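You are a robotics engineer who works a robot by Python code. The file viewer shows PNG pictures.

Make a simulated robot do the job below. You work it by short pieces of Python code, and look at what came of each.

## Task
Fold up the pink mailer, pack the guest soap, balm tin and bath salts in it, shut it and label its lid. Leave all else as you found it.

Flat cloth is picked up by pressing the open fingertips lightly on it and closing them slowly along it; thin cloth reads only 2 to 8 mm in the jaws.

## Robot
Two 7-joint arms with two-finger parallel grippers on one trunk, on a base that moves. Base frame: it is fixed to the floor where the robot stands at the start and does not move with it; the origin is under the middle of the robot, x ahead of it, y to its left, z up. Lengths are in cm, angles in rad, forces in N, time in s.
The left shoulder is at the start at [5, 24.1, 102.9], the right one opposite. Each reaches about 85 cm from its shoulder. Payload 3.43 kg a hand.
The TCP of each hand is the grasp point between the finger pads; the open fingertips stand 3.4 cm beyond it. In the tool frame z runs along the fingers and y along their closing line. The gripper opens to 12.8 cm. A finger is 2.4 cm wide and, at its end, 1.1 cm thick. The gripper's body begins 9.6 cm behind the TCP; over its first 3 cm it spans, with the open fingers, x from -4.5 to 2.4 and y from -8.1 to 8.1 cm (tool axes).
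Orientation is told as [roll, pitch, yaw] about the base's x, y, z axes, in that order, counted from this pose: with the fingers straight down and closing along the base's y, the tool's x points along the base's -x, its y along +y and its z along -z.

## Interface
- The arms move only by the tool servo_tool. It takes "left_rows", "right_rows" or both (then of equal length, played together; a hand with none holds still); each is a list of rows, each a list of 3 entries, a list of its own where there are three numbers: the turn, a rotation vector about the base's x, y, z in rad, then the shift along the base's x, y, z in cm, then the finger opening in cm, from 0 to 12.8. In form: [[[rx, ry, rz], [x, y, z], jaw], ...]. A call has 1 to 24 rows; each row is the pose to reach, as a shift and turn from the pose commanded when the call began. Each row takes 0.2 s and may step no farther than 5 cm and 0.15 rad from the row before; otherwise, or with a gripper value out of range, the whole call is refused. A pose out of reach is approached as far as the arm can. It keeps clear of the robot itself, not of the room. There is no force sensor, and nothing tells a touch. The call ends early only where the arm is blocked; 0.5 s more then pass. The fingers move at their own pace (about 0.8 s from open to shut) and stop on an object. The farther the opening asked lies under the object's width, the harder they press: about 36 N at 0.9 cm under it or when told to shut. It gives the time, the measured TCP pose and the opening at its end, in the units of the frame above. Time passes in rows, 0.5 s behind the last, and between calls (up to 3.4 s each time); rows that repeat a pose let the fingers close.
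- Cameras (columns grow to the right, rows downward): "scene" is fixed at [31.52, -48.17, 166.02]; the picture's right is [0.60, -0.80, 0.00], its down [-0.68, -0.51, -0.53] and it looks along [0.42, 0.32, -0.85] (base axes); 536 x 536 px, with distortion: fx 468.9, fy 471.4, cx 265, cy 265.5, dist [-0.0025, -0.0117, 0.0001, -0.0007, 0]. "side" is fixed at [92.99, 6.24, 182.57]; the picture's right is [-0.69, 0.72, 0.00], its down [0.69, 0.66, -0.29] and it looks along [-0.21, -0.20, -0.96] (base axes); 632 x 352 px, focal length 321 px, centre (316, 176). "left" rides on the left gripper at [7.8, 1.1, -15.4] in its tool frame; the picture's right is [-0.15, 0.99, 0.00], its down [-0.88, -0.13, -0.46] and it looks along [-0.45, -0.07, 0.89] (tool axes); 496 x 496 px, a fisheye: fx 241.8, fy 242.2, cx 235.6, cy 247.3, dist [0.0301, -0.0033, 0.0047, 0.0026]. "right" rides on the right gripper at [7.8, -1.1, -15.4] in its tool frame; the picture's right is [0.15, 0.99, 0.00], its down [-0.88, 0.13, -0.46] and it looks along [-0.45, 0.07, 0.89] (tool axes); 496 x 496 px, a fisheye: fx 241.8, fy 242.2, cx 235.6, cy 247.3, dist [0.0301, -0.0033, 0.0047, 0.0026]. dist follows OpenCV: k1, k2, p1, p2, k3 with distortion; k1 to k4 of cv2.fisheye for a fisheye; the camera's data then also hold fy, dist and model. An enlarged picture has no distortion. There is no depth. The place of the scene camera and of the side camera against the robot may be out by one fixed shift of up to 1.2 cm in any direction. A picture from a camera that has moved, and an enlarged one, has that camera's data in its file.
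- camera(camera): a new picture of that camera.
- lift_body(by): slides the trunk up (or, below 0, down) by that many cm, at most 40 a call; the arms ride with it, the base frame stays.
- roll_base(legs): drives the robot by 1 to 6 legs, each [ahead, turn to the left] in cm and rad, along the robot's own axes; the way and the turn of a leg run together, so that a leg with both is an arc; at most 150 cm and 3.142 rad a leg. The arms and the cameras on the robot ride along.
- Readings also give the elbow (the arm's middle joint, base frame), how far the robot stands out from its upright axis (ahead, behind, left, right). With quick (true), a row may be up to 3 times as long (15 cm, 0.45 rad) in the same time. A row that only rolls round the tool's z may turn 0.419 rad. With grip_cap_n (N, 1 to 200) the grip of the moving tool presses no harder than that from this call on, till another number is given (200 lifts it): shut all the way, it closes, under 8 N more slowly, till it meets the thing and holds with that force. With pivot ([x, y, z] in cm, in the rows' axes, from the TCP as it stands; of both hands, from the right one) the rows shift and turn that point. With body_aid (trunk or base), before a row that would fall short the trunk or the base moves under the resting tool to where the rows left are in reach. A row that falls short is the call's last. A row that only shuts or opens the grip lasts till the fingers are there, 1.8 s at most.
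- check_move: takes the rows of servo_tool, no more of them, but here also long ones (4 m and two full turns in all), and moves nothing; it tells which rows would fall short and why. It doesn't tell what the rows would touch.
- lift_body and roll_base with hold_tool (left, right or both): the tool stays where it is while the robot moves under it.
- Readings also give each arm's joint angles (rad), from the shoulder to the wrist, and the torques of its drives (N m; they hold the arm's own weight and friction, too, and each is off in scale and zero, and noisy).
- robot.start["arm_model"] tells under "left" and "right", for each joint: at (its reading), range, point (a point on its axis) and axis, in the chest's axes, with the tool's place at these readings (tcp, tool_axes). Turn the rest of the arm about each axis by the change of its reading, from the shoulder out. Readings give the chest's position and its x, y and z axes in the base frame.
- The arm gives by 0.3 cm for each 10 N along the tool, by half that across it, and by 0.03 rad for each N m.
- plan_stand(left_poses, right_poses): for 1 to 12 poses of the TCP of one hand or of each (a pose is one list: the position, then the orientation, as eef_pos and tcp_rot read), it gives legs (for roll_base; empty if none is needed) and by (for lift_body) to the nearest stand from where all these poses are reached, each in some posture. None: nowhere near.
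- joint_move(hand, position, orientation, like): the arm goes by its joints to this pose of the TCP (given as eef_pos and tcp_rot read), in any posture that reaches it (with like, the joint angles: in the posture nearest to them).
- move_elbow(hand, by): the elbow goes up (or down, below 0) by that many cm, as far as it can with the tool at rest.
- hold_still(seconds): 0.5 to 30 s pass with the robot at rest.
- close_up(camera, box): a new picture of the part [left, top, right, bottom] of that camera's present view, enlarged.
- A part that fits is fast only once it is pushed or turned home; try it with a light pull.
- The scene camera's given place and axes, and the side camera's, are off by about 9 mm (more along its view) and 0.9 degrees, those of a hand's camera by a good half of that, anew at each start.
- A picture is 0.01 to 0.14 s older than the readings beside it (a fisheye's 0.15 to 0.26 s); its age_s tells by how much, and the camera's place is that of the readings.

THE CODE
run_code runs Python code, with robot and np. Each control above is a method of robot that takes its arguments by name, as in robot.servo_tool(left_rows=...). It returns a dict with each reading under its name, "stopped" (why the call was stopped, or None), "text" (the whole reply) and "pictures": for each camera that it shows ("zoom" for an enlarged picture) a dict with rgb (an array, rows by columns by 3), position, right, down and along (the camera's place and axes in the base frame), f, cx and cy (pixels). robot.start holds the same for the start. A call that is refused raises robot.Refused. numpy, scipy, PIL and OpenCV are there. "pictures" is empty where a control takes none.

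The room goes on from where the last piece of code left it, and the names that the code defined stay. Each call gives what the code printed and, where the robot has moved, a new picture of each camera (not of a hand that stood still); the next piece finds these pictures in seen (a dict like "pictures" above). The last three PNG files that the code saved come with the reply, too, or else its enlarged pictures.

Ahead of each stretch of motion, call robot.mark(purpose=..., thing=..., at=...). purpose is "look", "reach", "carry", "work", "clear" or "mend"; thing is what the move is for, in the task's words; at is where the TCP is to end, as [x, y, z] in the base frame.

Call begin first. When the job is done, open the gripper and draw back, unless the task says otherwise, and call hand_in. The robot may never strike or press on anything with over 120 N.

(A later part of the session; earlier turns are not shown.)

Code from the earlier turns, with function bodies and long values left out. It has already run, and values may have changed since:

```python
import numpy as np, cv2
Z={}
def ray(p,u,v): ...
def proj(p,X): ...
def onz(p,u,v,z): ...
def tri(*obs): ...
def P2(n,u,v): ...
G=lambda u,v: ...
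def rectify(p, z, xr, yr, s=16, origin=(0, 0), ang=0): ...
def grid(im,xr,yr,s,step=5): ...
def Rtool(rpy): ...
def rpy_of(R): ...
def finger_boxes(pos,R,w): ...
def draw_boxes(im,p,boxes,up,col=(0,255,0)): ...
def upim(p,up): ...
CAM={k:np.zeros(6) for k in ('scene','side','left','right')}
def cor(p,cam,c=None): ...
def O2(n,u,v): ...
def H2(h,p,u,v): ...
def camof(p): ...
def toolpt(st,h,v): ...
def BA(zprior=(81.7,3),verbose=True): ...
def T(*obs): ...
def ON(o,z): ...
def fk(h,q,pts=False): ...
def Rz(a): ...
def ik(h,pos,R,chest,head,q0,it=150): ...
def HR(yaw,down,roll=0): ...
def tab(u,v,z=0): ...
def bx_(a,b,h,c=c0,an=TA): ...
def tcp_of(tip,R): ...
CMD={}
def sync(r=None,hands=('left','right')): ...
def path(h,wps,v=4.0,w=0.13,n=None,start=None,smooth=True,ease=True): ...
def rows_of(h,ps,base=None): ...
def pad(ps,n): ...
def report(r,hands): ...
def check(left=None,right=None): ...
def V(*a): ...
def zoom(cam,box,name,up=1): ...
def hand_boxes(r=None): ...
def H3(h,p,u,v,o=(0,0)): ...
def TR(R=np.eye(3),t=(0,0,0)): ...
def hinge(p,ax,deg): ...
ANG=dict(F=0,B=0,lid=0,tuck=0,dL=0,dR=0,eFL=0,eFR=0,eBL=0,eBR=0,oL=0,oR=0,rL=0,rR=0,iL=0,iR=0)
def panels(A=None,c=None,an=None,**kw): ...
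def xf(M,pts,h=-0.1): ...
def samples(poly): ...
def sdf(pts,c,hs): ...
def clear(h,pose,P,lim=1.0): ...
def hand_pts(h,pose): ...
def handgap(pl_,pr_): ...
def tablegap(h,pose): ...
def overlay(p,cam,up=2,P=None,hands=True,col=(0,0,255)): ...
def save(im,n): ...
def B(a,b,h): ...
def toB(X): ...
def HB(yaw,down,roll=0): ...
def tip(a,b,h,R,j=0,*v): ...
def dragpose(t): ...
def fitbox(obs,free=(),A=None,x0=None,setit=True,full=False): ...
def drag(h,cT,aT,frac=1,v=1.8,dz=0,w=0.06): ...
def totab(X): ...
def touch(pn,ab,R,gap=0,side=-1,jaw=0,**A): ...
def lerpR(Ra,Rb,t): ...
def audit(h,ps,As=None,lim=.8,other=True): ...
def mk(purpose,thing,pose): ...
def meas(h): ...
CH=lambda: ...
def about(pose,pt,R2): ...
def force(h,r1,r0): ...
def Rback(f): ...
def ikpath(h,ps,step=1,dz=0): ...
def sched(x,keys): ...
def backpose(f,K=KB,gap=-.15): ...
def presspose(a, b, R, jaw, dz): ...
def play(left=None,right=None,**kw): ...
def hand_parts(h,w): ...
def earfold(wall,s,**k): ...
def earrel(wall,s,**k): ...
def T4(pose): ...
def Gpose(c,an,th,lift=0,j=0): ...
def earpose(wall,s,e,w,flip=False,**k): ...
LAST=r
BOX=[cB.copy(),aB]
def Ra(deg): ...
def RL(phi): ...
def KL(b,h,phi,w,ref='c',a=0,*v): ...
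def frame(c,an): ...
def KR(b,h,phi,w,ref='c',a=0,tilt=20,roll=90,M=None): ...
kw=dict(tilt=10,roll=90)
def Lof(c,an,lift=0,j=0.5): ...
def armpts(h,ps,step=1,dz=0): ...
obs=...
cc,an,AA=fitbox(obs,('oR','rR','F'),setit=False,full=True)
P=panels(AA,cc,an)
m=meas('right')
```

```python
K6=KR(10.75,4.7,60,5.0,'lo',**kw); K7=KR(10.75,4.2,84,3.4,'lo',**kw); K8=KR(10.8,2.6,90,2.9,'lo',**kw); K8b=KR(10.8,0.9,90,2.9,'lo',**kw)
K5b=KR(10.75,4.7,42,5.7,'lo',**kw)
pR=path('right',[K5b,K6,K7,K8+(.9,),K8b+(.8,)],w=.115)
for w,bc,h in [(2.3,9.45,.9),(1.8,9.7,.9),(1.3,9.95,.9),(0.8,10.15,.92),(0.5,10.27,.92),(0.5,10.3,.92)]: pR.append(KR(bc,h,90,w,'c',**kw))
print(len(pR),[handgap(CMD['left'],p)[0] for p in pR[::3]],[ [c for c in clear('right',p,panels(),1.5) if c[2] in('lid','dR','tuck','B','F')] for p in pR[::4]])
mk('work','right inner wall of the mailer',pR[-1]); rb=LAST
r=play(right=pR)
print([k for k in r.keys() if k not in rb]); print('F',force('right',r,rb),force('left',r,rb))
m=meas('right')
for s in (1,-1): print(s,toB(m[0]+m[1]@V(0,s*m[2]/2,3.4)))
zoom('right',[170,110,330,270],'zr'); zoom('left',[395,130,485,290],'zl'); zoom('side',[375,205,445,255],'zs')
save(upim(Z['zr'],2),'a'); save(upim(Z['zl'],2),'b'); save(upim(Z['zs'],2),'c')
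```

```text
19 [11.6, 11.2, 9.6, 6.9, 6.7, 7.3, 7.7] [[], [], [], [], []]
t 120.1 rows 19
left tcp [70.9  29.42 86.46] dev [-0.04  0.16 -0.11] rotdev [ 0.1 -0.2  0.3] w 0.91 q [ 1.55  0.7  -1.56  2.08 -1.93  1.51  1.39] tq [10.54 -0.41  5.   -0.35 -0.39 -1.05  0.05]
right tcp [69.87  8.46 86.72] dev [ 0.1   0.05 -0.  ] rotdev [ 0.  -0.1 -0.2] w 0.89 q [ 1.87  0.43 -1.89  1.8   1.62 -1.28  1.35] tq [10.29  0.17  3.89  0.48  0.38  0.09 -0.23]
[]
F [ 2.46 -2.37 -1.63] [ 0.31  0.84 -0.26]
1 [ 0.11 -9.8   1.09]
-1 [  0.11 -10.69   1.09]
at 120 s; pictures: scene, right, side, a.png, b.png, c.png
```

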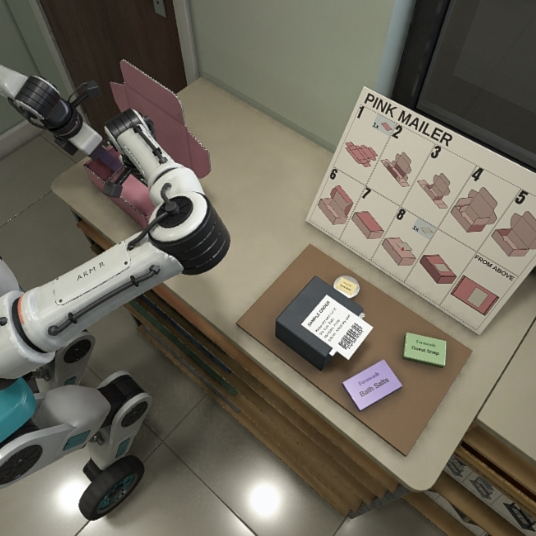

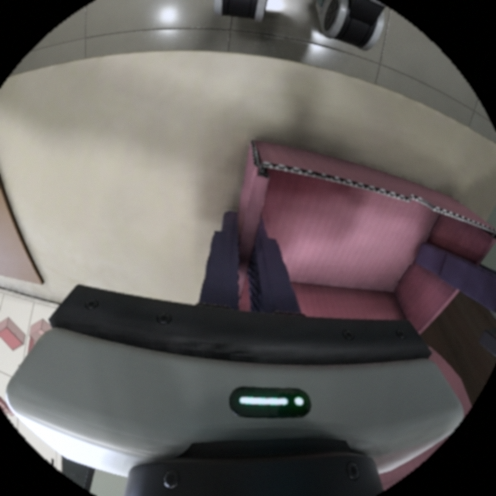

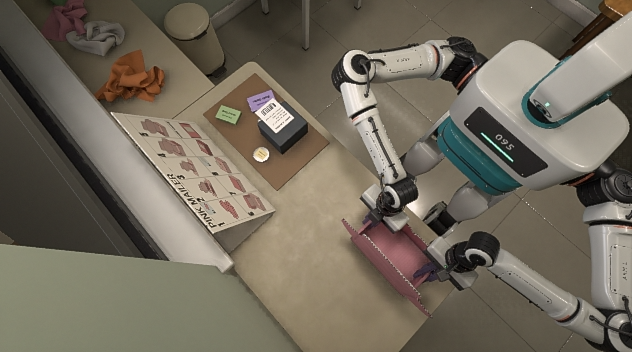

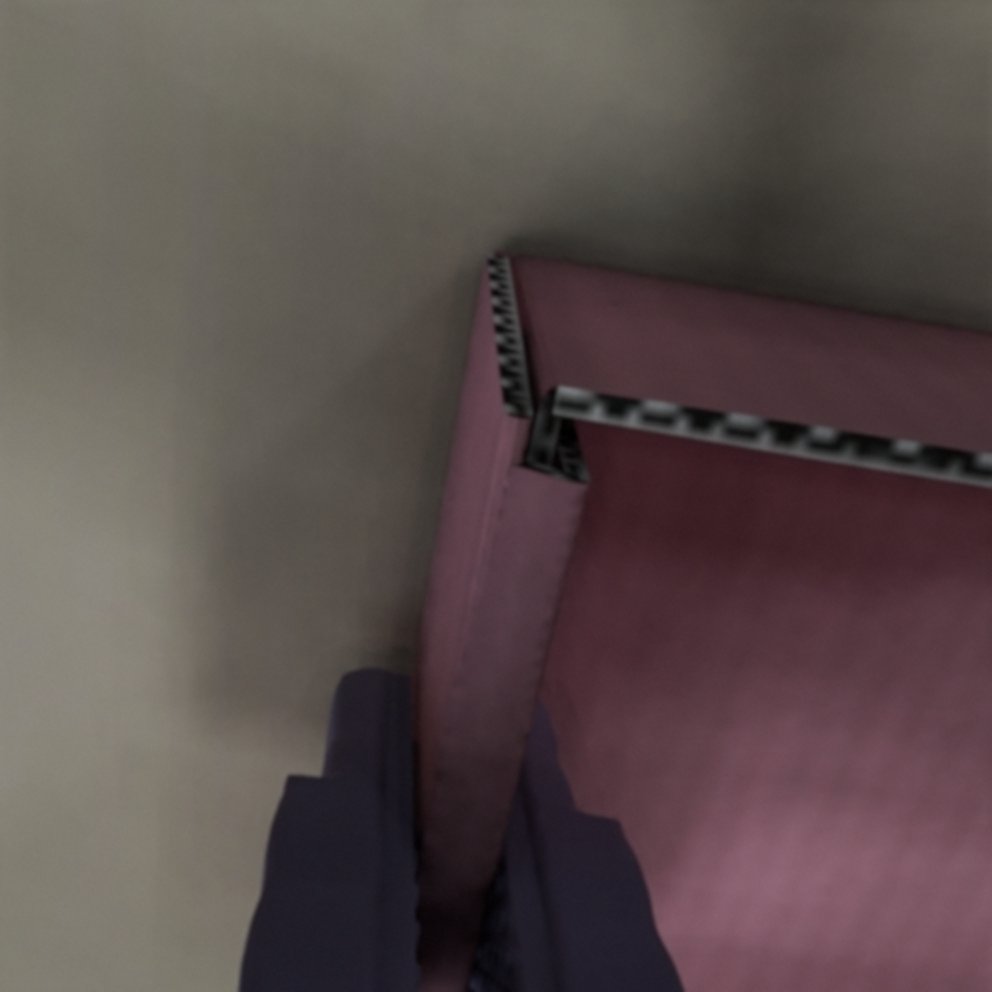

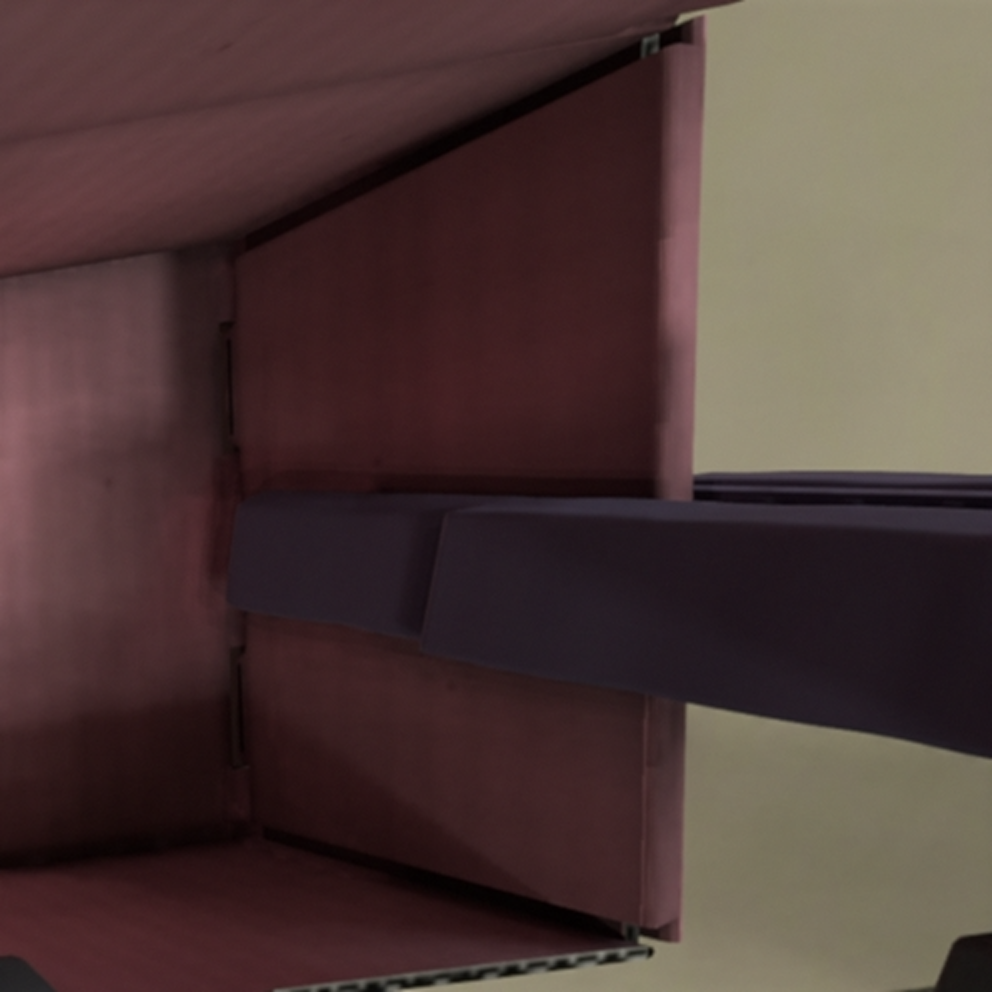

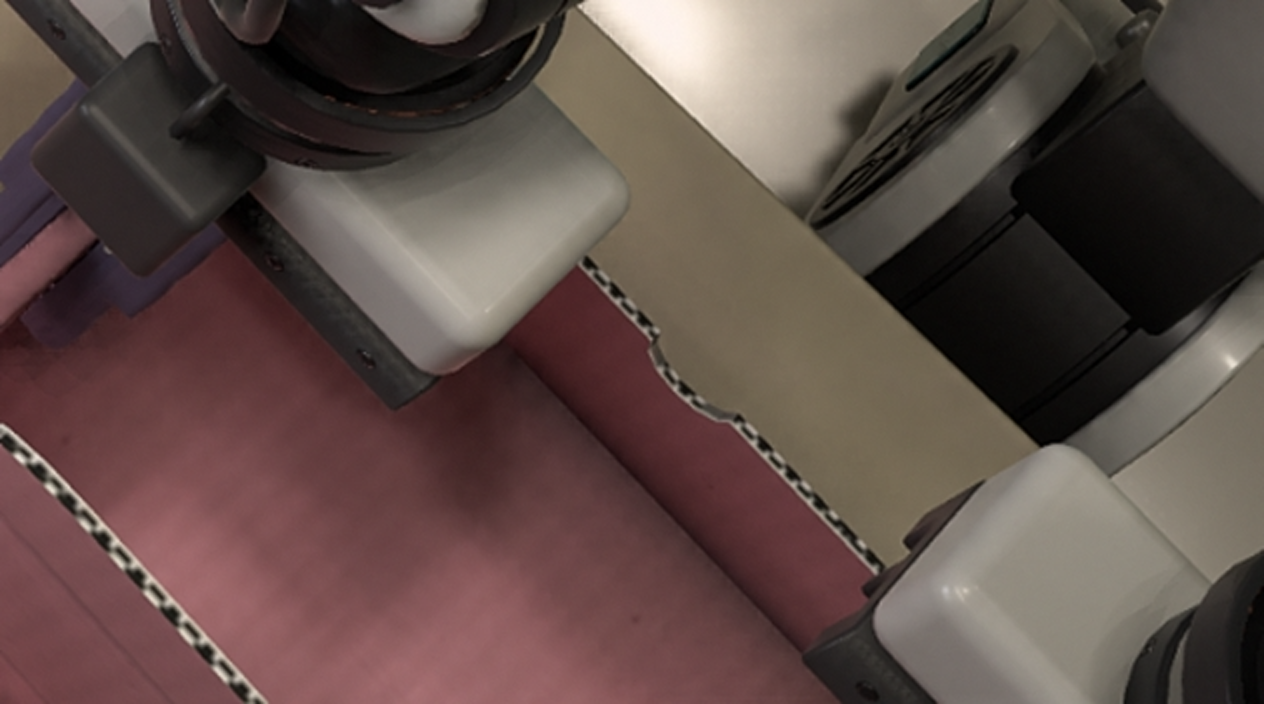

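```python
zoom('left',[410,155,445,262],'zl3a')
S=[KR(10.3,h,90,0.5,'c',**kw) for h in (0.55,0.15,-0.2,-0.45)]
mk('work','right inner wall of the mailer',S[-1]); rb=LAST
r=play(right=S)
print([k for k in r.keys() if k not in rb]); print('F',force('right',r,rb))
m=meas('right')
for s in (1,-1): print(s,toB(m[0]+m[1]@V(0,s*m[2]/2,3.4)))
zoom('left',[410,155,445,262],'zl3'); zoom('right',[170,110,330,270],'zr')
save(np.hstack([upim(Z['zl3a'],2)[:,300:700],upim(Z['zl3'],2)[:,300:700]]),'a'); save(upim(Z['zr'],2),'b')
```

```text
t 121.2 rows 4
left tcp [70.87 29.4  86.49] dev [-0.07  0.14 -0.08] rotdev [ 0.2 -0.2  0.3] w 0.91 q [ 1.55  0.69 -1.56  2.07 -1.93  1.51  1.39] tq [10.51 -0.54  5.06  0.55 -0.03 -0.87  0.03]
right tcp [69.89  8.39 86.53] dev [ 0.12 -0.02  1.18] rotdev [-0.1 -0.5 -0.1] w 0.94 q [ 1.86  0.43 -1.89  1.8   1.61 -1.28  1.35] tq [ 1.99 -2.48 -1.66  1.25  0.53  0.69 -0.04]
[]
F [  3.82   2.44 -21.33]
1 [ 0.15 -9.85  0.91]
-1 [  0.15 -10.79   0.91]
at 121 s; pictures: scene, side, zr.png, a.png, b.png
```

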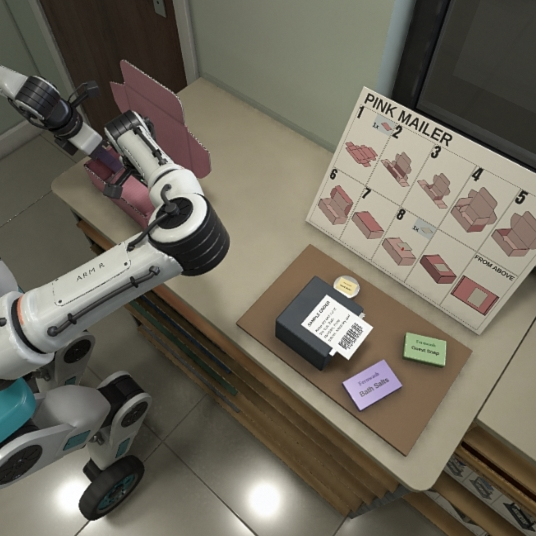

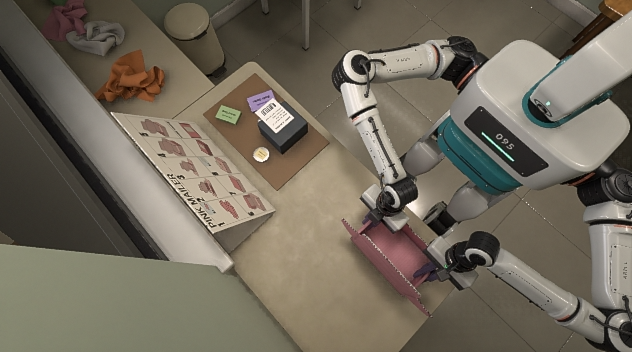

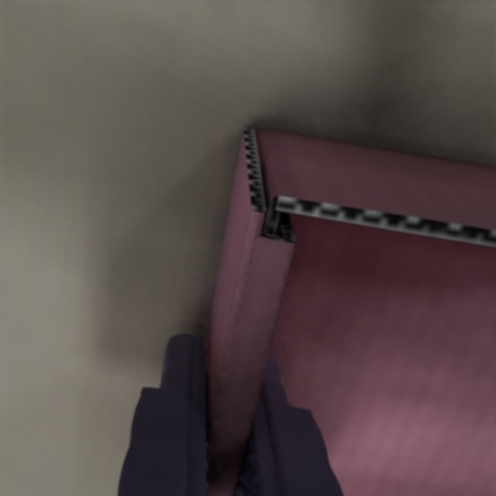

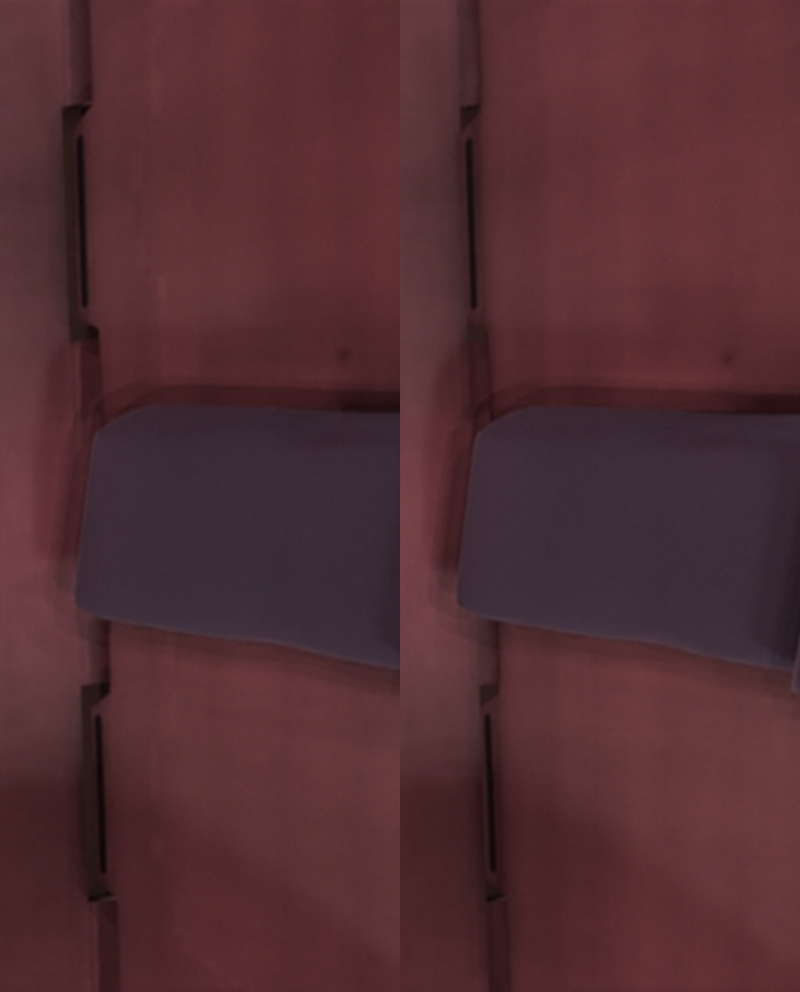

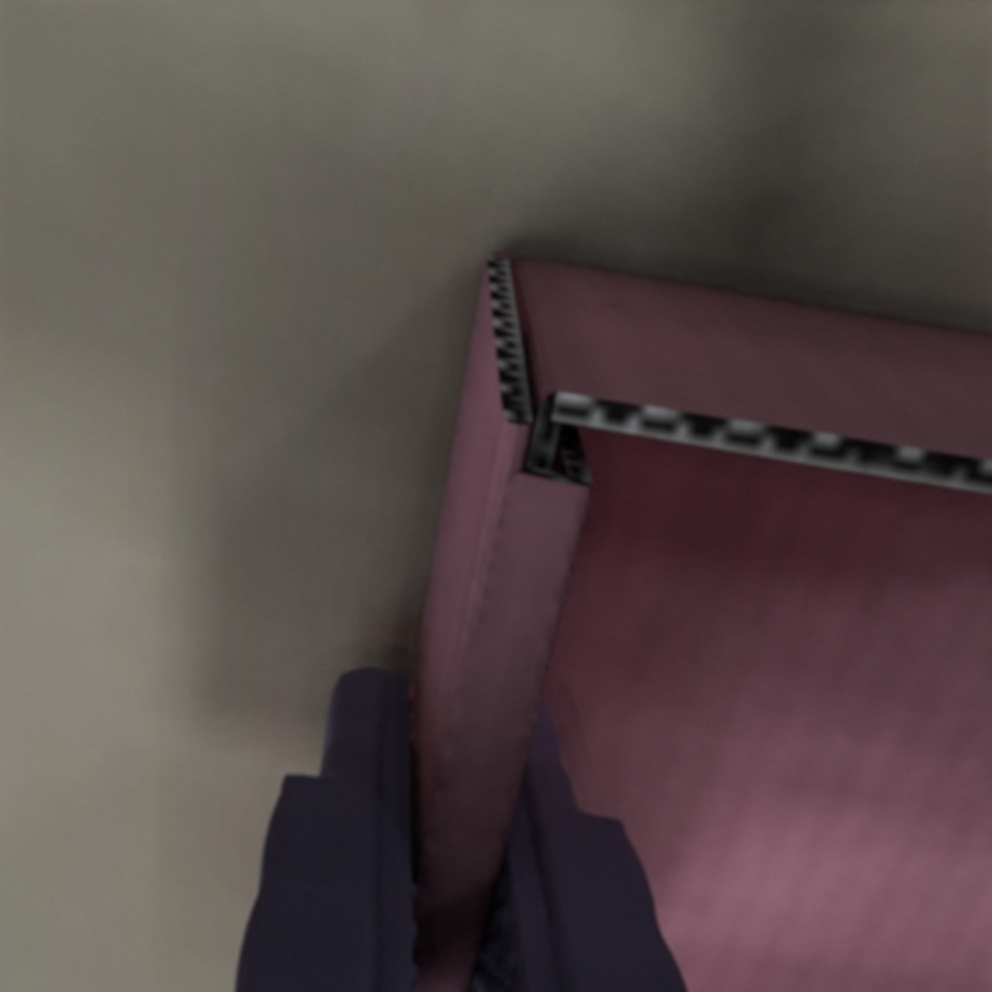

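```python
S=[KR(10.3,h,90,0.5,'c',**kw) for h in (-0.75,-0.95)]
mk('work','right inner wall of the mailer',S[-1]); rb2=LAST
r=play(right=S)
print([k for k in r.keys() if k not in rb]); print('F',force('right',r,rb))
m=meas('right')
for s in (1,-1): print(s,toB(m[0]+m[1]@V(0,s*m[2]/2,3.4)))
zoom('left',[410,155,445,262],'zl3b'); zoom('right',[380,200,480,320],'zr')
save(np.hstack([upim(Z[n],2)[:,300:700] for n in ('zl3a','zl3','zl3b')]),'a'); save(upim(Z['zr'],2),'b')
```

```text
t 122.0 rows 2
left tcp [70.86 29.4  86.49] dev [-0.08  0.14 -0.08] rotdev [ 0.1 -0.2  0.3] w 0.91 q [ 1.55  0.69 -1.56  2.08 -1.93  1.51  1.39] tq [10.71 -0.15  4.95  0.32 -0.15 -0.99  0.03]
right tcp [69.84  8.46 86.11] dev [0.07 0.05 1.26] rotdev [-0.2 -0.6 -0.3] w 0.94 q [ 1.85  0.42 -1.9   1.8   1.59 -1.27  1.35] tq [ 1.79 -2.52 -1.28  1.36  0.95  0.87 -0.11]
[]
F [  2.66   3.37 -20.87]
1 [ 0.11 -9.79  0.49]
-1 [  0.1  -10.73   0.49]
at 122 s; pictures: scene, right, side, zr.png, a.png, b.png
```

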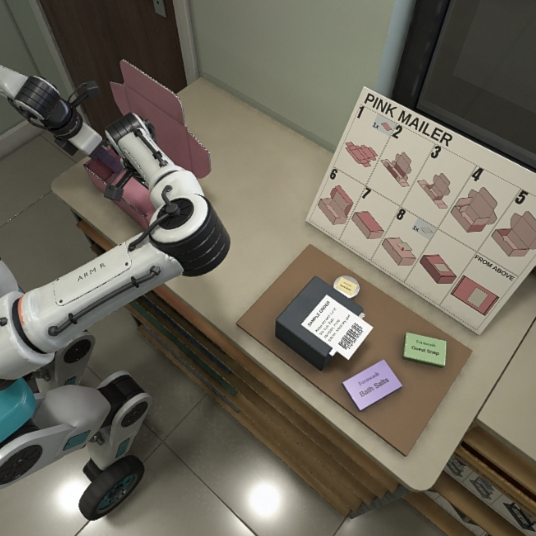

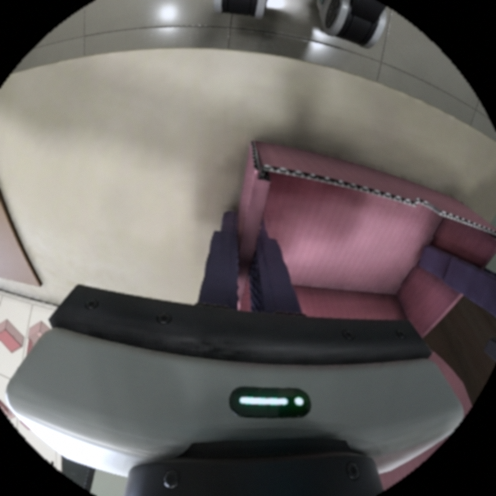

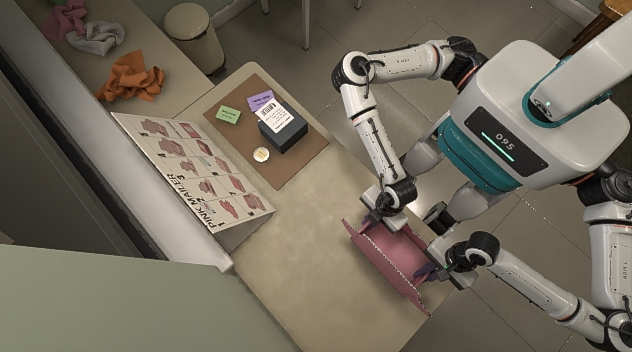

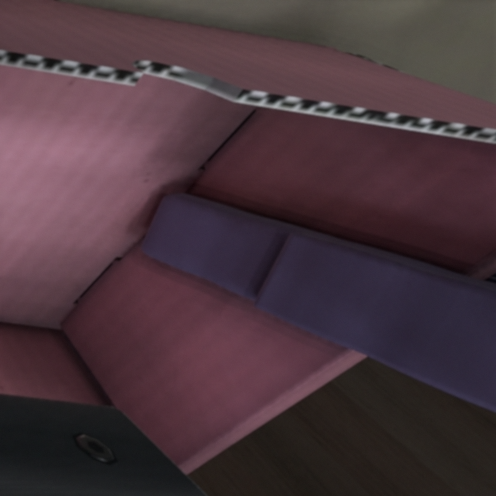

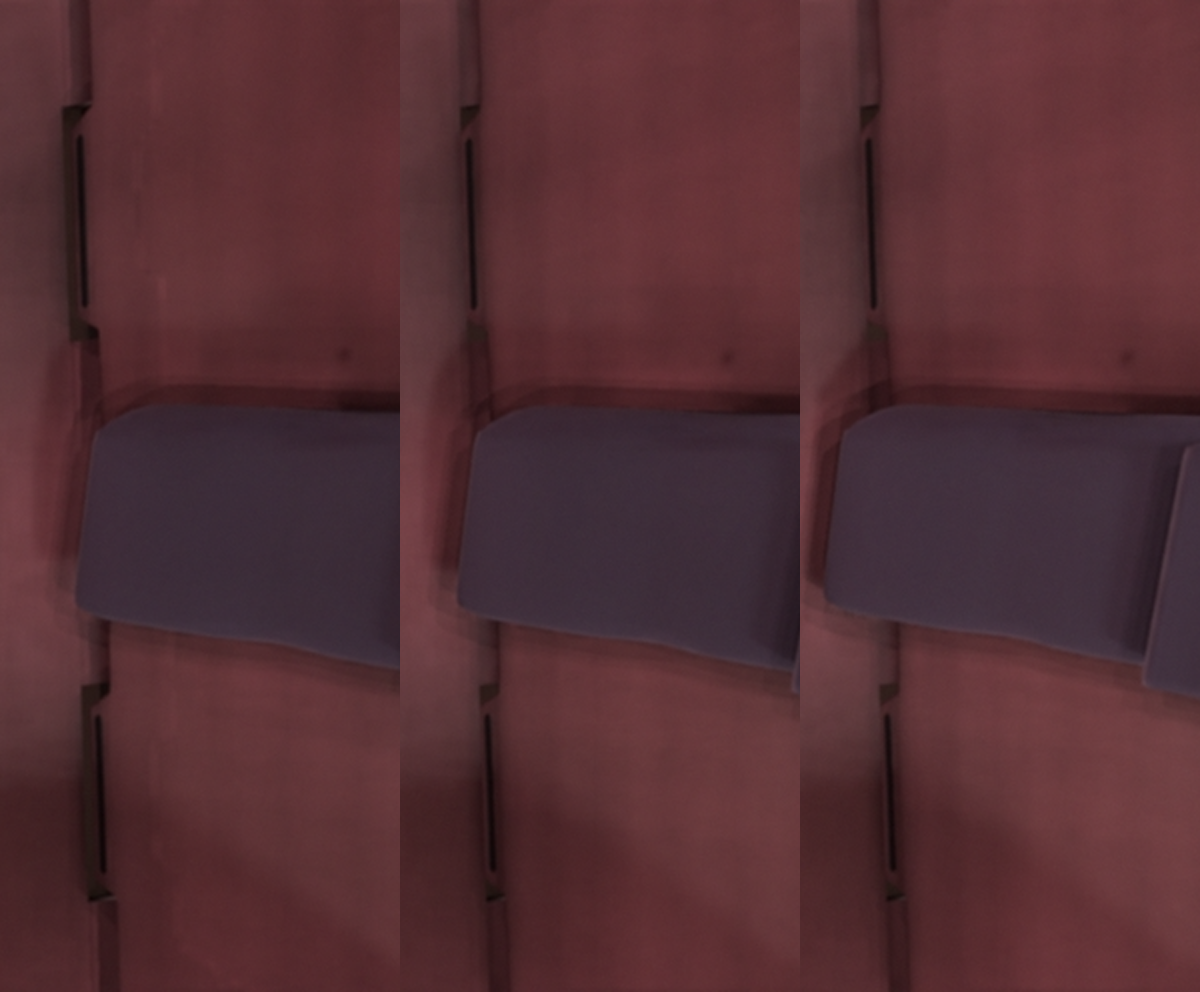

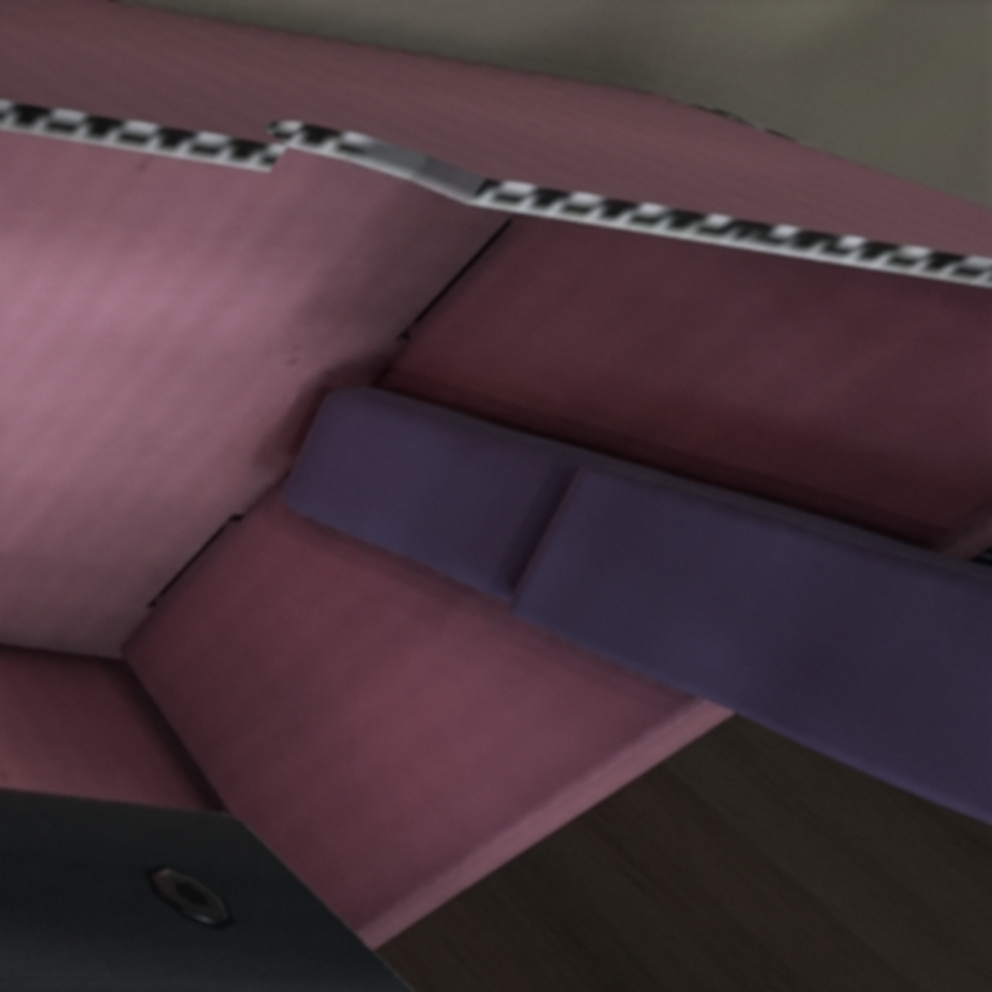

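```python
zoom('scene',[325,265,455,415],'g1'); zoom('side',[205,80,315,170],'g2')
save(upim(Z['g1'],2),'a'); save(upim(Z['g2'],2),'b')
```

```text
at 122 s; pictures: g2.png, a.png, b.png
```

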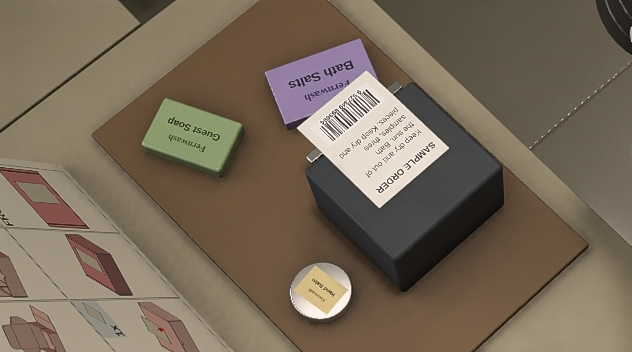

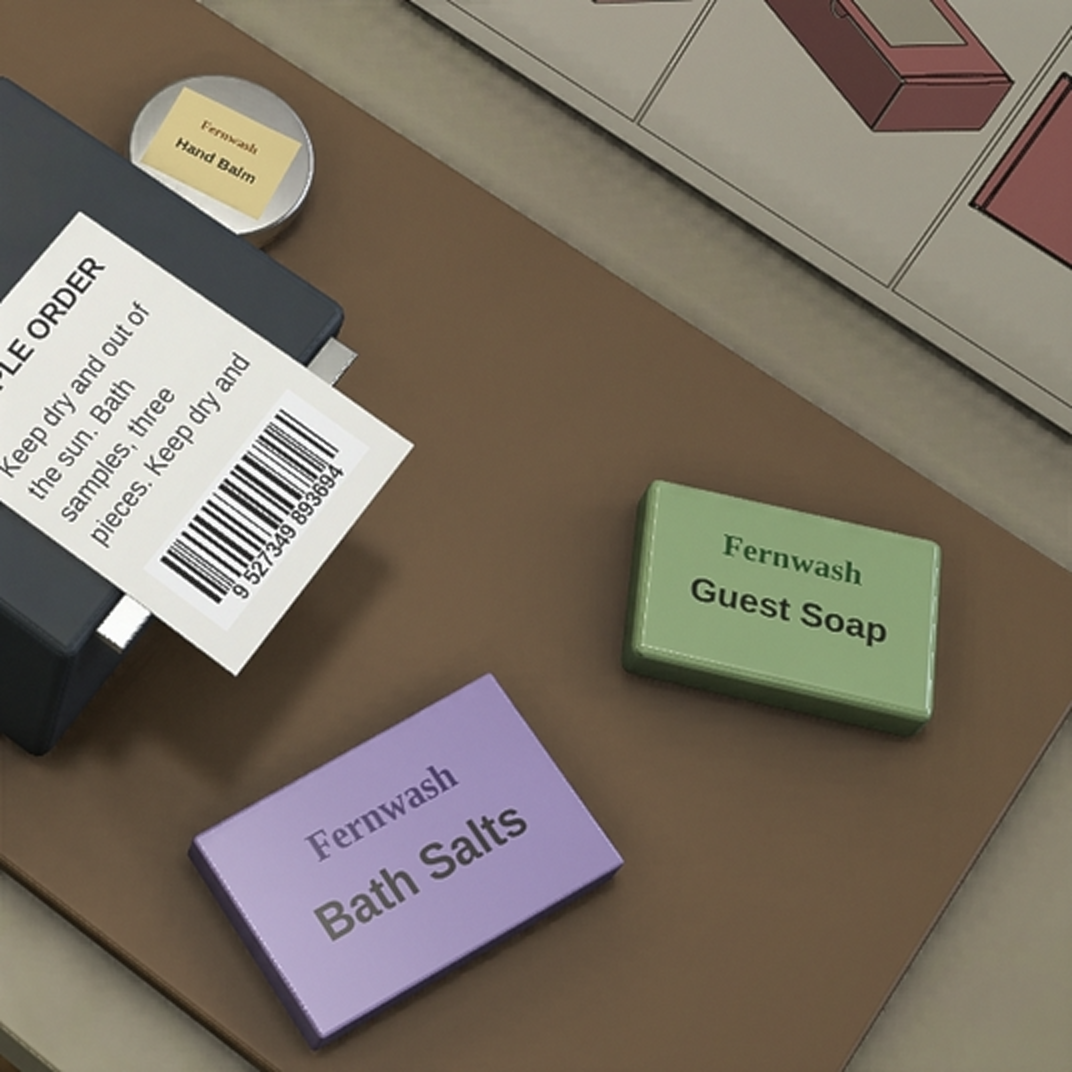

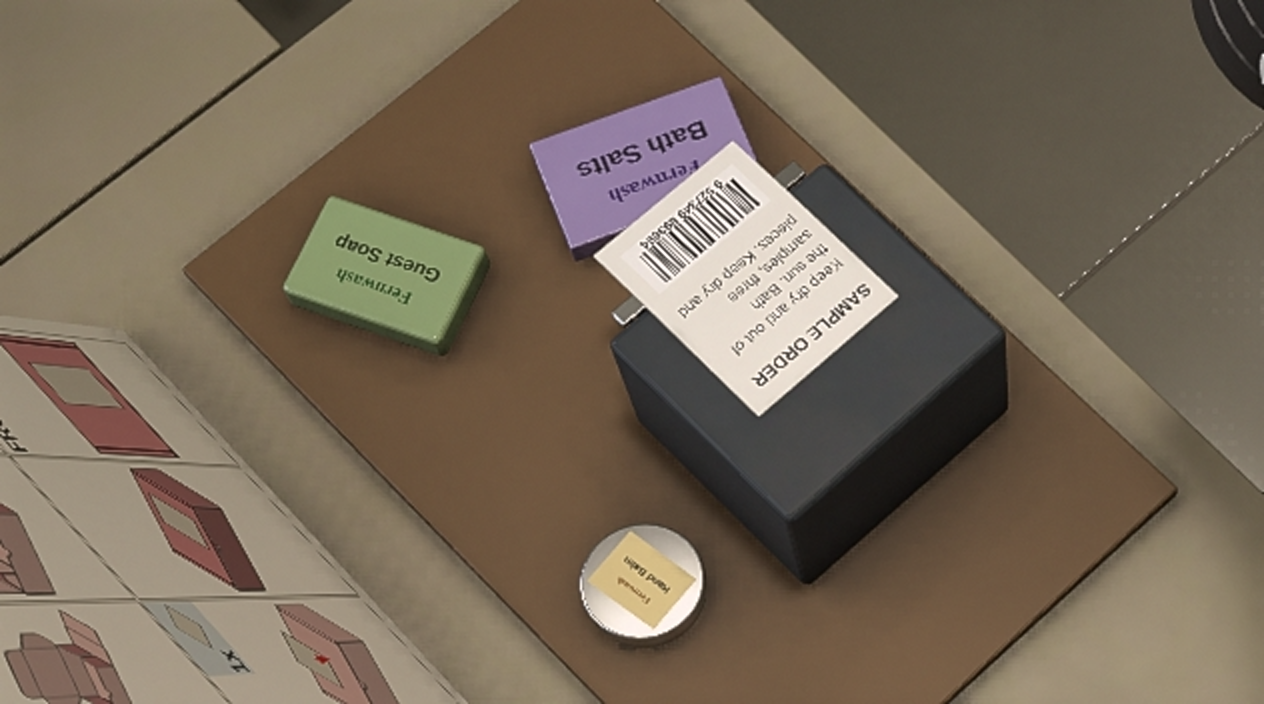

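```python
G={}
def tri(n,a,b,za='g1',zb='g2'):
    X,e=T(O2(za,*a),O2(zb,*b))[:2]; G[n]=X; print(n,X,e); return X
tri('soap1',(651,479),(443,349)); tri('soap2',(942,541),(283,290)); tri('soap3',(932,717),(330,196)); tri('soap4',(632,653),(487,247))
tri('salt1',(491,674),(573,248)); tri('salt2',(623,862),(530,144)); tri('salt3',(322,1036),(720,78))
tri('tin1',(184,87),(655,628)); tri('tin2',(301,144),(589,580)); tri('tin3',(260,220),(630,531))
tri('lab1',(80,212),(760,416)); tri('lab2',(414,445),(594,256)); tri('lab3',(236,675),(734,141))
tri('bar1',(356,356),(612,315)); tri('bar2',(117,650),(794,163))
tri('pr1',(342,312),(612,343))
zoom('scene',[230,235,480,465],'g3'); save(upim(Z['g3'],2),'a')
print('salt4',ON(O2('g1',195,838),G['salt1'][2]),'lab4',ON(O2('g2',899,297),G['lab1'][2]))
for uv in [(184,271),(1177,490)]: print('mat',ON(O2('g2',*uv),82.5))
for uv in [(612,343),(795,520),(1005,333),(826,166)]: print('printer',ON(O2('g2',*uv),G['lab1'][2]))
print('tin rim',[ON(O2('g2',*uv),G['tin1'][2]) for uv in [(580,583),(704,583),(642,525),(642,640)]])
```

```text
Traceback (most recent call last):
  File "code106", line 4, in <module>
    tri('soap1',(651,479),(443,349)); tri('soap2',(942,541),(283,290)); tri('soap3',(932,717),(330,196)); tri('soap4',(632,653),(487,247))
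    ~~~^^^^^^^^^^^^^^^^^^^^^^^^^^^^^
  File "code106", line 3, in tri
    X,e=T(O2(za,*a),O2(zb,*b))[:2]; G[n]=X; print(n,X,e); return X
        ~^^^^^^^^^^^^^^^^^^^^^
  File "code11", line 71, in T
    def T(*obs): return tri(*[(cor(p,c),u,v) for c,p,u,v in obs])
                        ~~~^^^^^^^^^^^^^^^^^^^^^^^^^^^^^^^^^^^^^^
TypeError: tri() missing 1 required positional argument: 'b'
at 122 s; pictures: none, as the robot has not moved
```

```python
def tri(*obs):
    rs=[ray(p,u,v) for p,u,v in obs]; A=np.zeros((3,3)); b=np.zeros(3)
    for o,d in rs:
        Q=np.eye(3)-np.outer(d,d); A+=Q; b+=Q@o
    X=np.linalg.solve(A,b)
    return X,[round(float(np.linalg.norm((X-o)-d*((X-o)@d))),2) for o,d in rs]
GD={}
def tg(n,a,b,za='g1',zb='g2'):
    X,e=T(O2(za,*a),O2(zb,*b))[:2]; GD[n]=X; print(n,X,e); return X
tg('soap1',(651,479),(443,349)); tg('soap2',(942,541),(283,290)); tg('soap3',(932,717),(330,196)); tg('soap4',(632,653),(487,247))
tg('salt1',(491,674),(573,248)); tg('salt2',(623,862),(530,144)); tg('salt3',(322,1036),(720,78))
tg('tin1',(184,87),(655,628)); tg('tin2',(301,144),(589,580)); tg('tin3',(260,220),(630,531))
tg('lab1',(80,212),(760,416)); tg('lab2',(414,445),(594,256)); tg('lab3',(236,675),(734,141))
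tg('bar1',(356,356),(612,315)); tg('bar2',(117,650),(794,163))
tg('pr1',(342,312),(612,343))
zoom('scene',[230,235,480,465],'g3'); save(upim(Z['g3'],2),'a')
print('salt4',ON(O2('g1',195,838),GD['salt1'][2]),'lab4',ON(O2('g2',899,297),GD['lab1'][2]))
for uv in [(184,271),(1177,490)]: print('mat',ON(O2('g2',*uv),82.5))
for uv in [(612,343),(795,520),(1005,333),(826,166)]: print('printer',ON(O2('g2',*uv),GD['lab1'][2]))
print('tin rim',[ON(O2('g2',*uv),GD['tin1'][2]) for uv in [(580,583),(704,583),(642,525),(642,640)]])
```

```text
soap1 [ 75.89 -45.51  84.02] [0.1, 0.1]
soap2 [ 78.79 -52.32  84.34] [0.04, 0.04]
soap3 [ 74.37 -54.27  84.33] [0.01, 0.01]
soap4 [ 71.31 -47.52  84.3 ] [0.01, 0.01]
salt1 [ 68.73 -44.96  84.08] [0.04, 0.04]
salt2 [ 66.53 -50.    84.1 ] [0.01, 0.01]
salt3 [ 58.44 -46.4   84.07] [0.01, 0.01]
tin1 [ 78.36 -29.54  84.33] [0.0, 0.0]
tin2 [ 78.79 -33.08  84.3 ] [0.02, 0.02]
tin3 [ 76.11 -33.45  84.27] [0.01, 0.01]
lab1 [ 70.21 -30.76  90.41] [0.01, 0.01]
lab2 [ 69.89 -40.73  90.3 ] [0.0, 0.0]
lab3 [ 62.3  -40.44  90.31] [0.01, 0.01]
bar1 [ 71.16 -38.35  90.14] [0.0, 0.0]
bar2 [ 61.22 -37.94  90.18] [0.06, 0.06]
pr1 [ 72.01 -37.44  90.11] [0.01, 0.01]
salt4 [ 60.64 -41.37  84.08] lab4 [ 62.68 -30.47  90.41]
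mat [ 80.9  -57.22  82.5 ]
mat [ 58.34 -18.71  82.5 ]
printer [ 72.08 -37.31  90.41]
printer [ 72.36 -26.57  90.41]
printer [ 60.87 -26.28  90.41]
printer [ 60.52 -36.83  90.41]
tin rim [array([ 79.14, -33.22,  84.33]), array([ 75.59, -29.52,  84.33]), array([ 75.58, -33.25,  84.33]), array([ 79.09, -29.55,  84.33])]
at 122 s; pictures: g3.png, a.png
```

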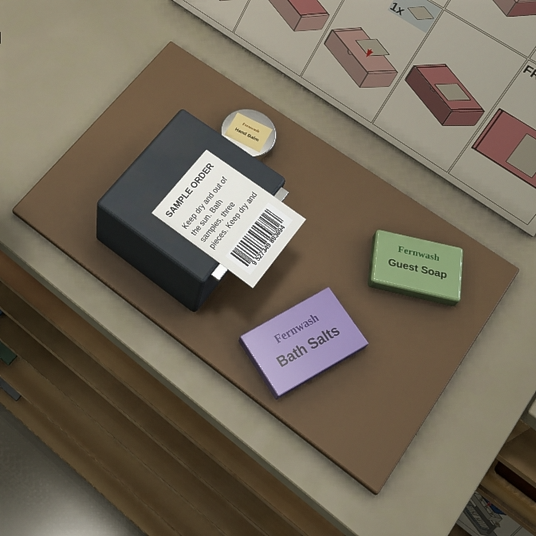

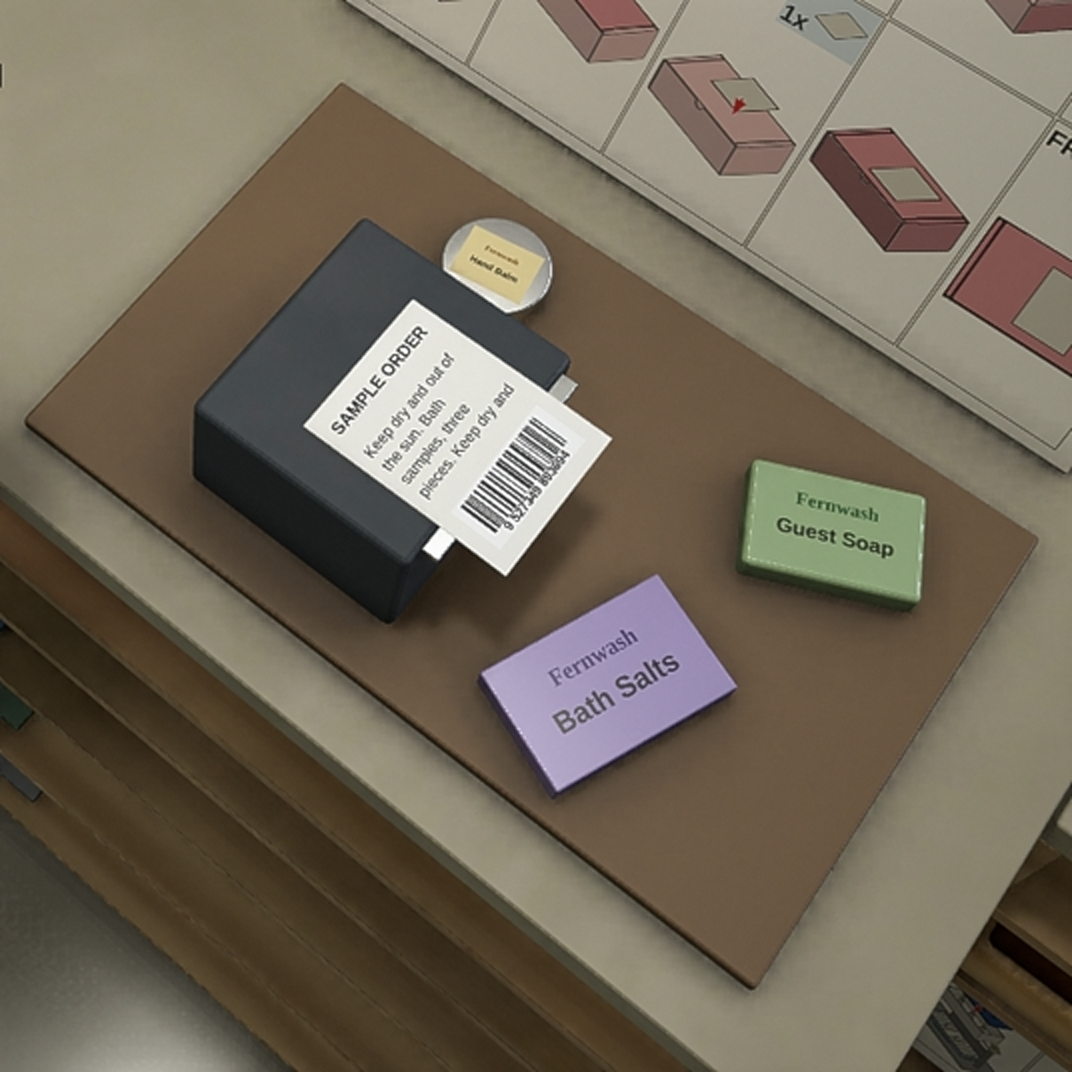

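```python
ANG.update(oR=90,rR=90,iR=90,eFR=90,eBR=90,F=88.5,B=88.5,lid=-1.5,dL=0,dR=0)
def pinch(pn,pt,back,flip,j=0,out=0,**A):
    """jaws across panel pn, fingertips at pt (flat coordinates), hand lying back along 'back' in the panel's plane"""
    M=panels(**A)[pn][0]; bk=V(back[0],back[1],0); bk/=np.linalg.norm(bk)
    z=-bk; y=V(0,0,flip); R=M[:3,:3]@np.stack([np.cross(y,z),y,z],1)
    X=M[:3,:3]@(V(pt[0],pt[1],-.1)+bk*out)+M[:3,3]
    return (tcp_of(X,R),R,j)
def flap(s,psi,lam,gam=68,flip=1,j=0,out=0,c=None,pt=(8.4,4.6)):
    n='dL' if s>0 else 'dR'; g=np.radians(gam)
    return pinch(n,(13.85+pt[0],s*(9.75+pt[1])),(np.sin(g),s*np.cos(g)),flip,j,out,c=c,**{n:psi,'lid':lam+90-ANG['B']})
def ikp(h,ps,q0=None,dz=0,dx=0,lab=''):
    q=np.array(LAST[h+'_joint angles']) if q0 is None else q0; ch,hd=CH(); ch=ch+V(dx,0,dz); out=[]
    for p in ps:
        q,e,P,mg=ik(h,p[0],p[1],ch,hd,q,it=40); out.append((e,mg))
    out=np.array(out); i=out[:,1].argmin()
    print(lab,h,'max err %.1f at %d/%d, min margin %.2f at %d'%(out[:,0].max(),out[:,0].argmax(),len(ps),out[i,1],i),'q',q.round(2),'elbow',P[3].round(0),'wrist',P[5].round(0)); return q
for bx in (0,4.5):
  c=BOX[0]+V(bx,0,0)
  for dz in (0,10):
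    for h,s in (('left',1),('right',-1)):
      for flip in (1,-1):
        f0=flap(s,0,-3,flip=flip,c=c)
        ps=path(h,[f0]); n0=len(ps)
        ps+=[flap(s,a,-3,flip=flip,c=c) for a in np.linspace(0,94,8)]+[flap(s,94,l,flip=flip,c=c) for l in np.linspace(0,50,6)]
        ikp(h,ps,dz=dz,lab='bx %.1f dz %d flip %d cam up %.1f n0 %d'%(bx,dz,flip,ps[-1][1][2,0],n0))
```

```text
bx 0.0 dz 0 flip 1 cam up 0.9 n0 13 left max err 2.8 at 25/27, min margin 0.00 at 25 q [ 1.91  0.24 -2.32  2.51 -2.77  1.94  2.54] elbow [ 61.  47. 118.] wrist [45. 29. 99.]
bx 0.0 dz 0 flip -1 cam up -0.9 n0 15 left max err 33.2 at 22/29, min margin 0.00 at 18 q [ 1.48  0.51 -1.99  2.51  0.02 -2.01  2.01] elbow [ 60.  55. 105.] wrist [45. 29. 99.]
bx 0.0 dz 0 flip 1 cam up -0.9 n0 14 right max err 1.0 at 27/28, min margin 0.00 at 27 q [ 1.74  0.16 -2.11  2.43  0.38 -2.01  2.36] elbow [ 57. -10. 113.] wrist [43. 12. 99.]
bx 0.0 dz 0 flip -1 cam up 0.9 n0 14 right max err 58.3 at 25/28, min margin 0.00 at 17 q [ 0.09  0.06 -0.94  2.43  2.3   1.51  0.68] elbow [30. -5. 78.] wrist [43. 12. 99.]
bx 0.0 dz 10 flip 1 cam up 0.9 n0 13 left max err 1.0 at 26/27, min margin 0.00 at 25 q [ 1.7   0.02 -2.57  2.35 -2.86  1.96  2.8 ] elbow [ 62.  40. 121.] wrist [ 44.  29. 100.]
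bx 0.0 dz 10 flip -1 cam up -0.9 n0 15 left max err 30.6 at 22/29, min margin 0.00 at 18 q [ 0.63  0.65 -1.57  2.35 -0.63 -1.7   1.57] elbow [48. 59. 98.] wrist [44. 30. 99.]
bx 0.0 dz 10 flip 1 cam up -0.9 n0 14 right max err 0.0 at 8/28, min margin 0.08 at 26 q [ 0.73  0.45 -1.65  2.24 -0.58 -1.81  1.58] elbow [ 44. -18.  97.] wrist [43. 12. 99.]
bx 0.0 dz 10 flip -1 cam up 0.9 n0 14 right max err 37.0 at 24/28, min margin 0.00 at 17 q [-0.13  0.18 -0.89  2.24  2.19  1.18  0.95] elbow [23. -8. 88.] wrist [43. 12. 99.]
bx 4.5 dz 0 flip 1 cam up 0.9 n0 13 left max err 0.1 at 26/27, min margin 0.00 at 26 q [ 1.89  0.38 -2.29  2.45 -2.86  1.78  2.38] elbow [ 60.  51. 117.] wrist [49. 30. 99.]
bx 4.5 dz 0 flip -1 cam up -0.9 n0 15 left max err 36.3 at 22/29, min margin 0.00 at 19 q [ 1.37  0.63 -1.82  2.45 -0.03 -1.85  1.84] elbow [ 58.  58. 103.] wrist [49. 30. 99.]
bx 4.5 dz 0 flip 1 cam up -0.9 n0 14 right max err 0.0 at 8/28, min margin 0.08 at 27 q [ 1.5   0.35 -1.9   2.32  0.13 -1.93  1.99] elbow [ 55. -16. 106.] wrist [47. 12. 99.]
bx 4.5 dz 0 flip -1 cam up 0.9 n0 14 right max err 36.3 at 25/28, min margin 0.00 at 17 q [ 0.22  0.07 -0.87  2.32  2.44  1.5   0.72] elbow [34. -6. 79.] wrist [47. 12. 99.]
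bx 4.5 dz 10 flip 1 cam up 0.9 n0 13 left max err 1.8 at 26/27, min margin 0.00 at 25 q [ 1.78  0.07 -2.57  2.26 -2.86  1.78  2.76] elbow [ 62.  42. 124.] wrist [ 48.  29. 100.]
bx 4.5 dz 10 flip -1 cam up -0.9 n0 15 left max err 36.0 at 22/29, min margin 0.00 at 18 q [ 0.76  0.67 -1.57  2.26 -0.49 -1.62  1.63] elbow [ 50.  60. 100.] wrist [49. 30. 99.]
bx 4.5 dz 10 flip 1 cam up -0.9 n0 14 right max err 0.0 at 8/28, min margin 0.22 at 26 q [ 0.8   0.45 -1.61  2.14 -0.47 -1.71  1.61] elbow [ 46. -18.  99.] wrist [47. 12. 99.]
bx 4.5 dz 10 flip -1 cam up 0.9 n0 14 right max err 39.8 at 24/28, min margin 0.00 at 17 q [ 0.03  0.18 -0.87  2.14  2.31  1.21  0.97] elbow [29. -8. 88.] wrist [47. 12. 99.]
at 122 s; pictures: none, as the robot has not moved
```

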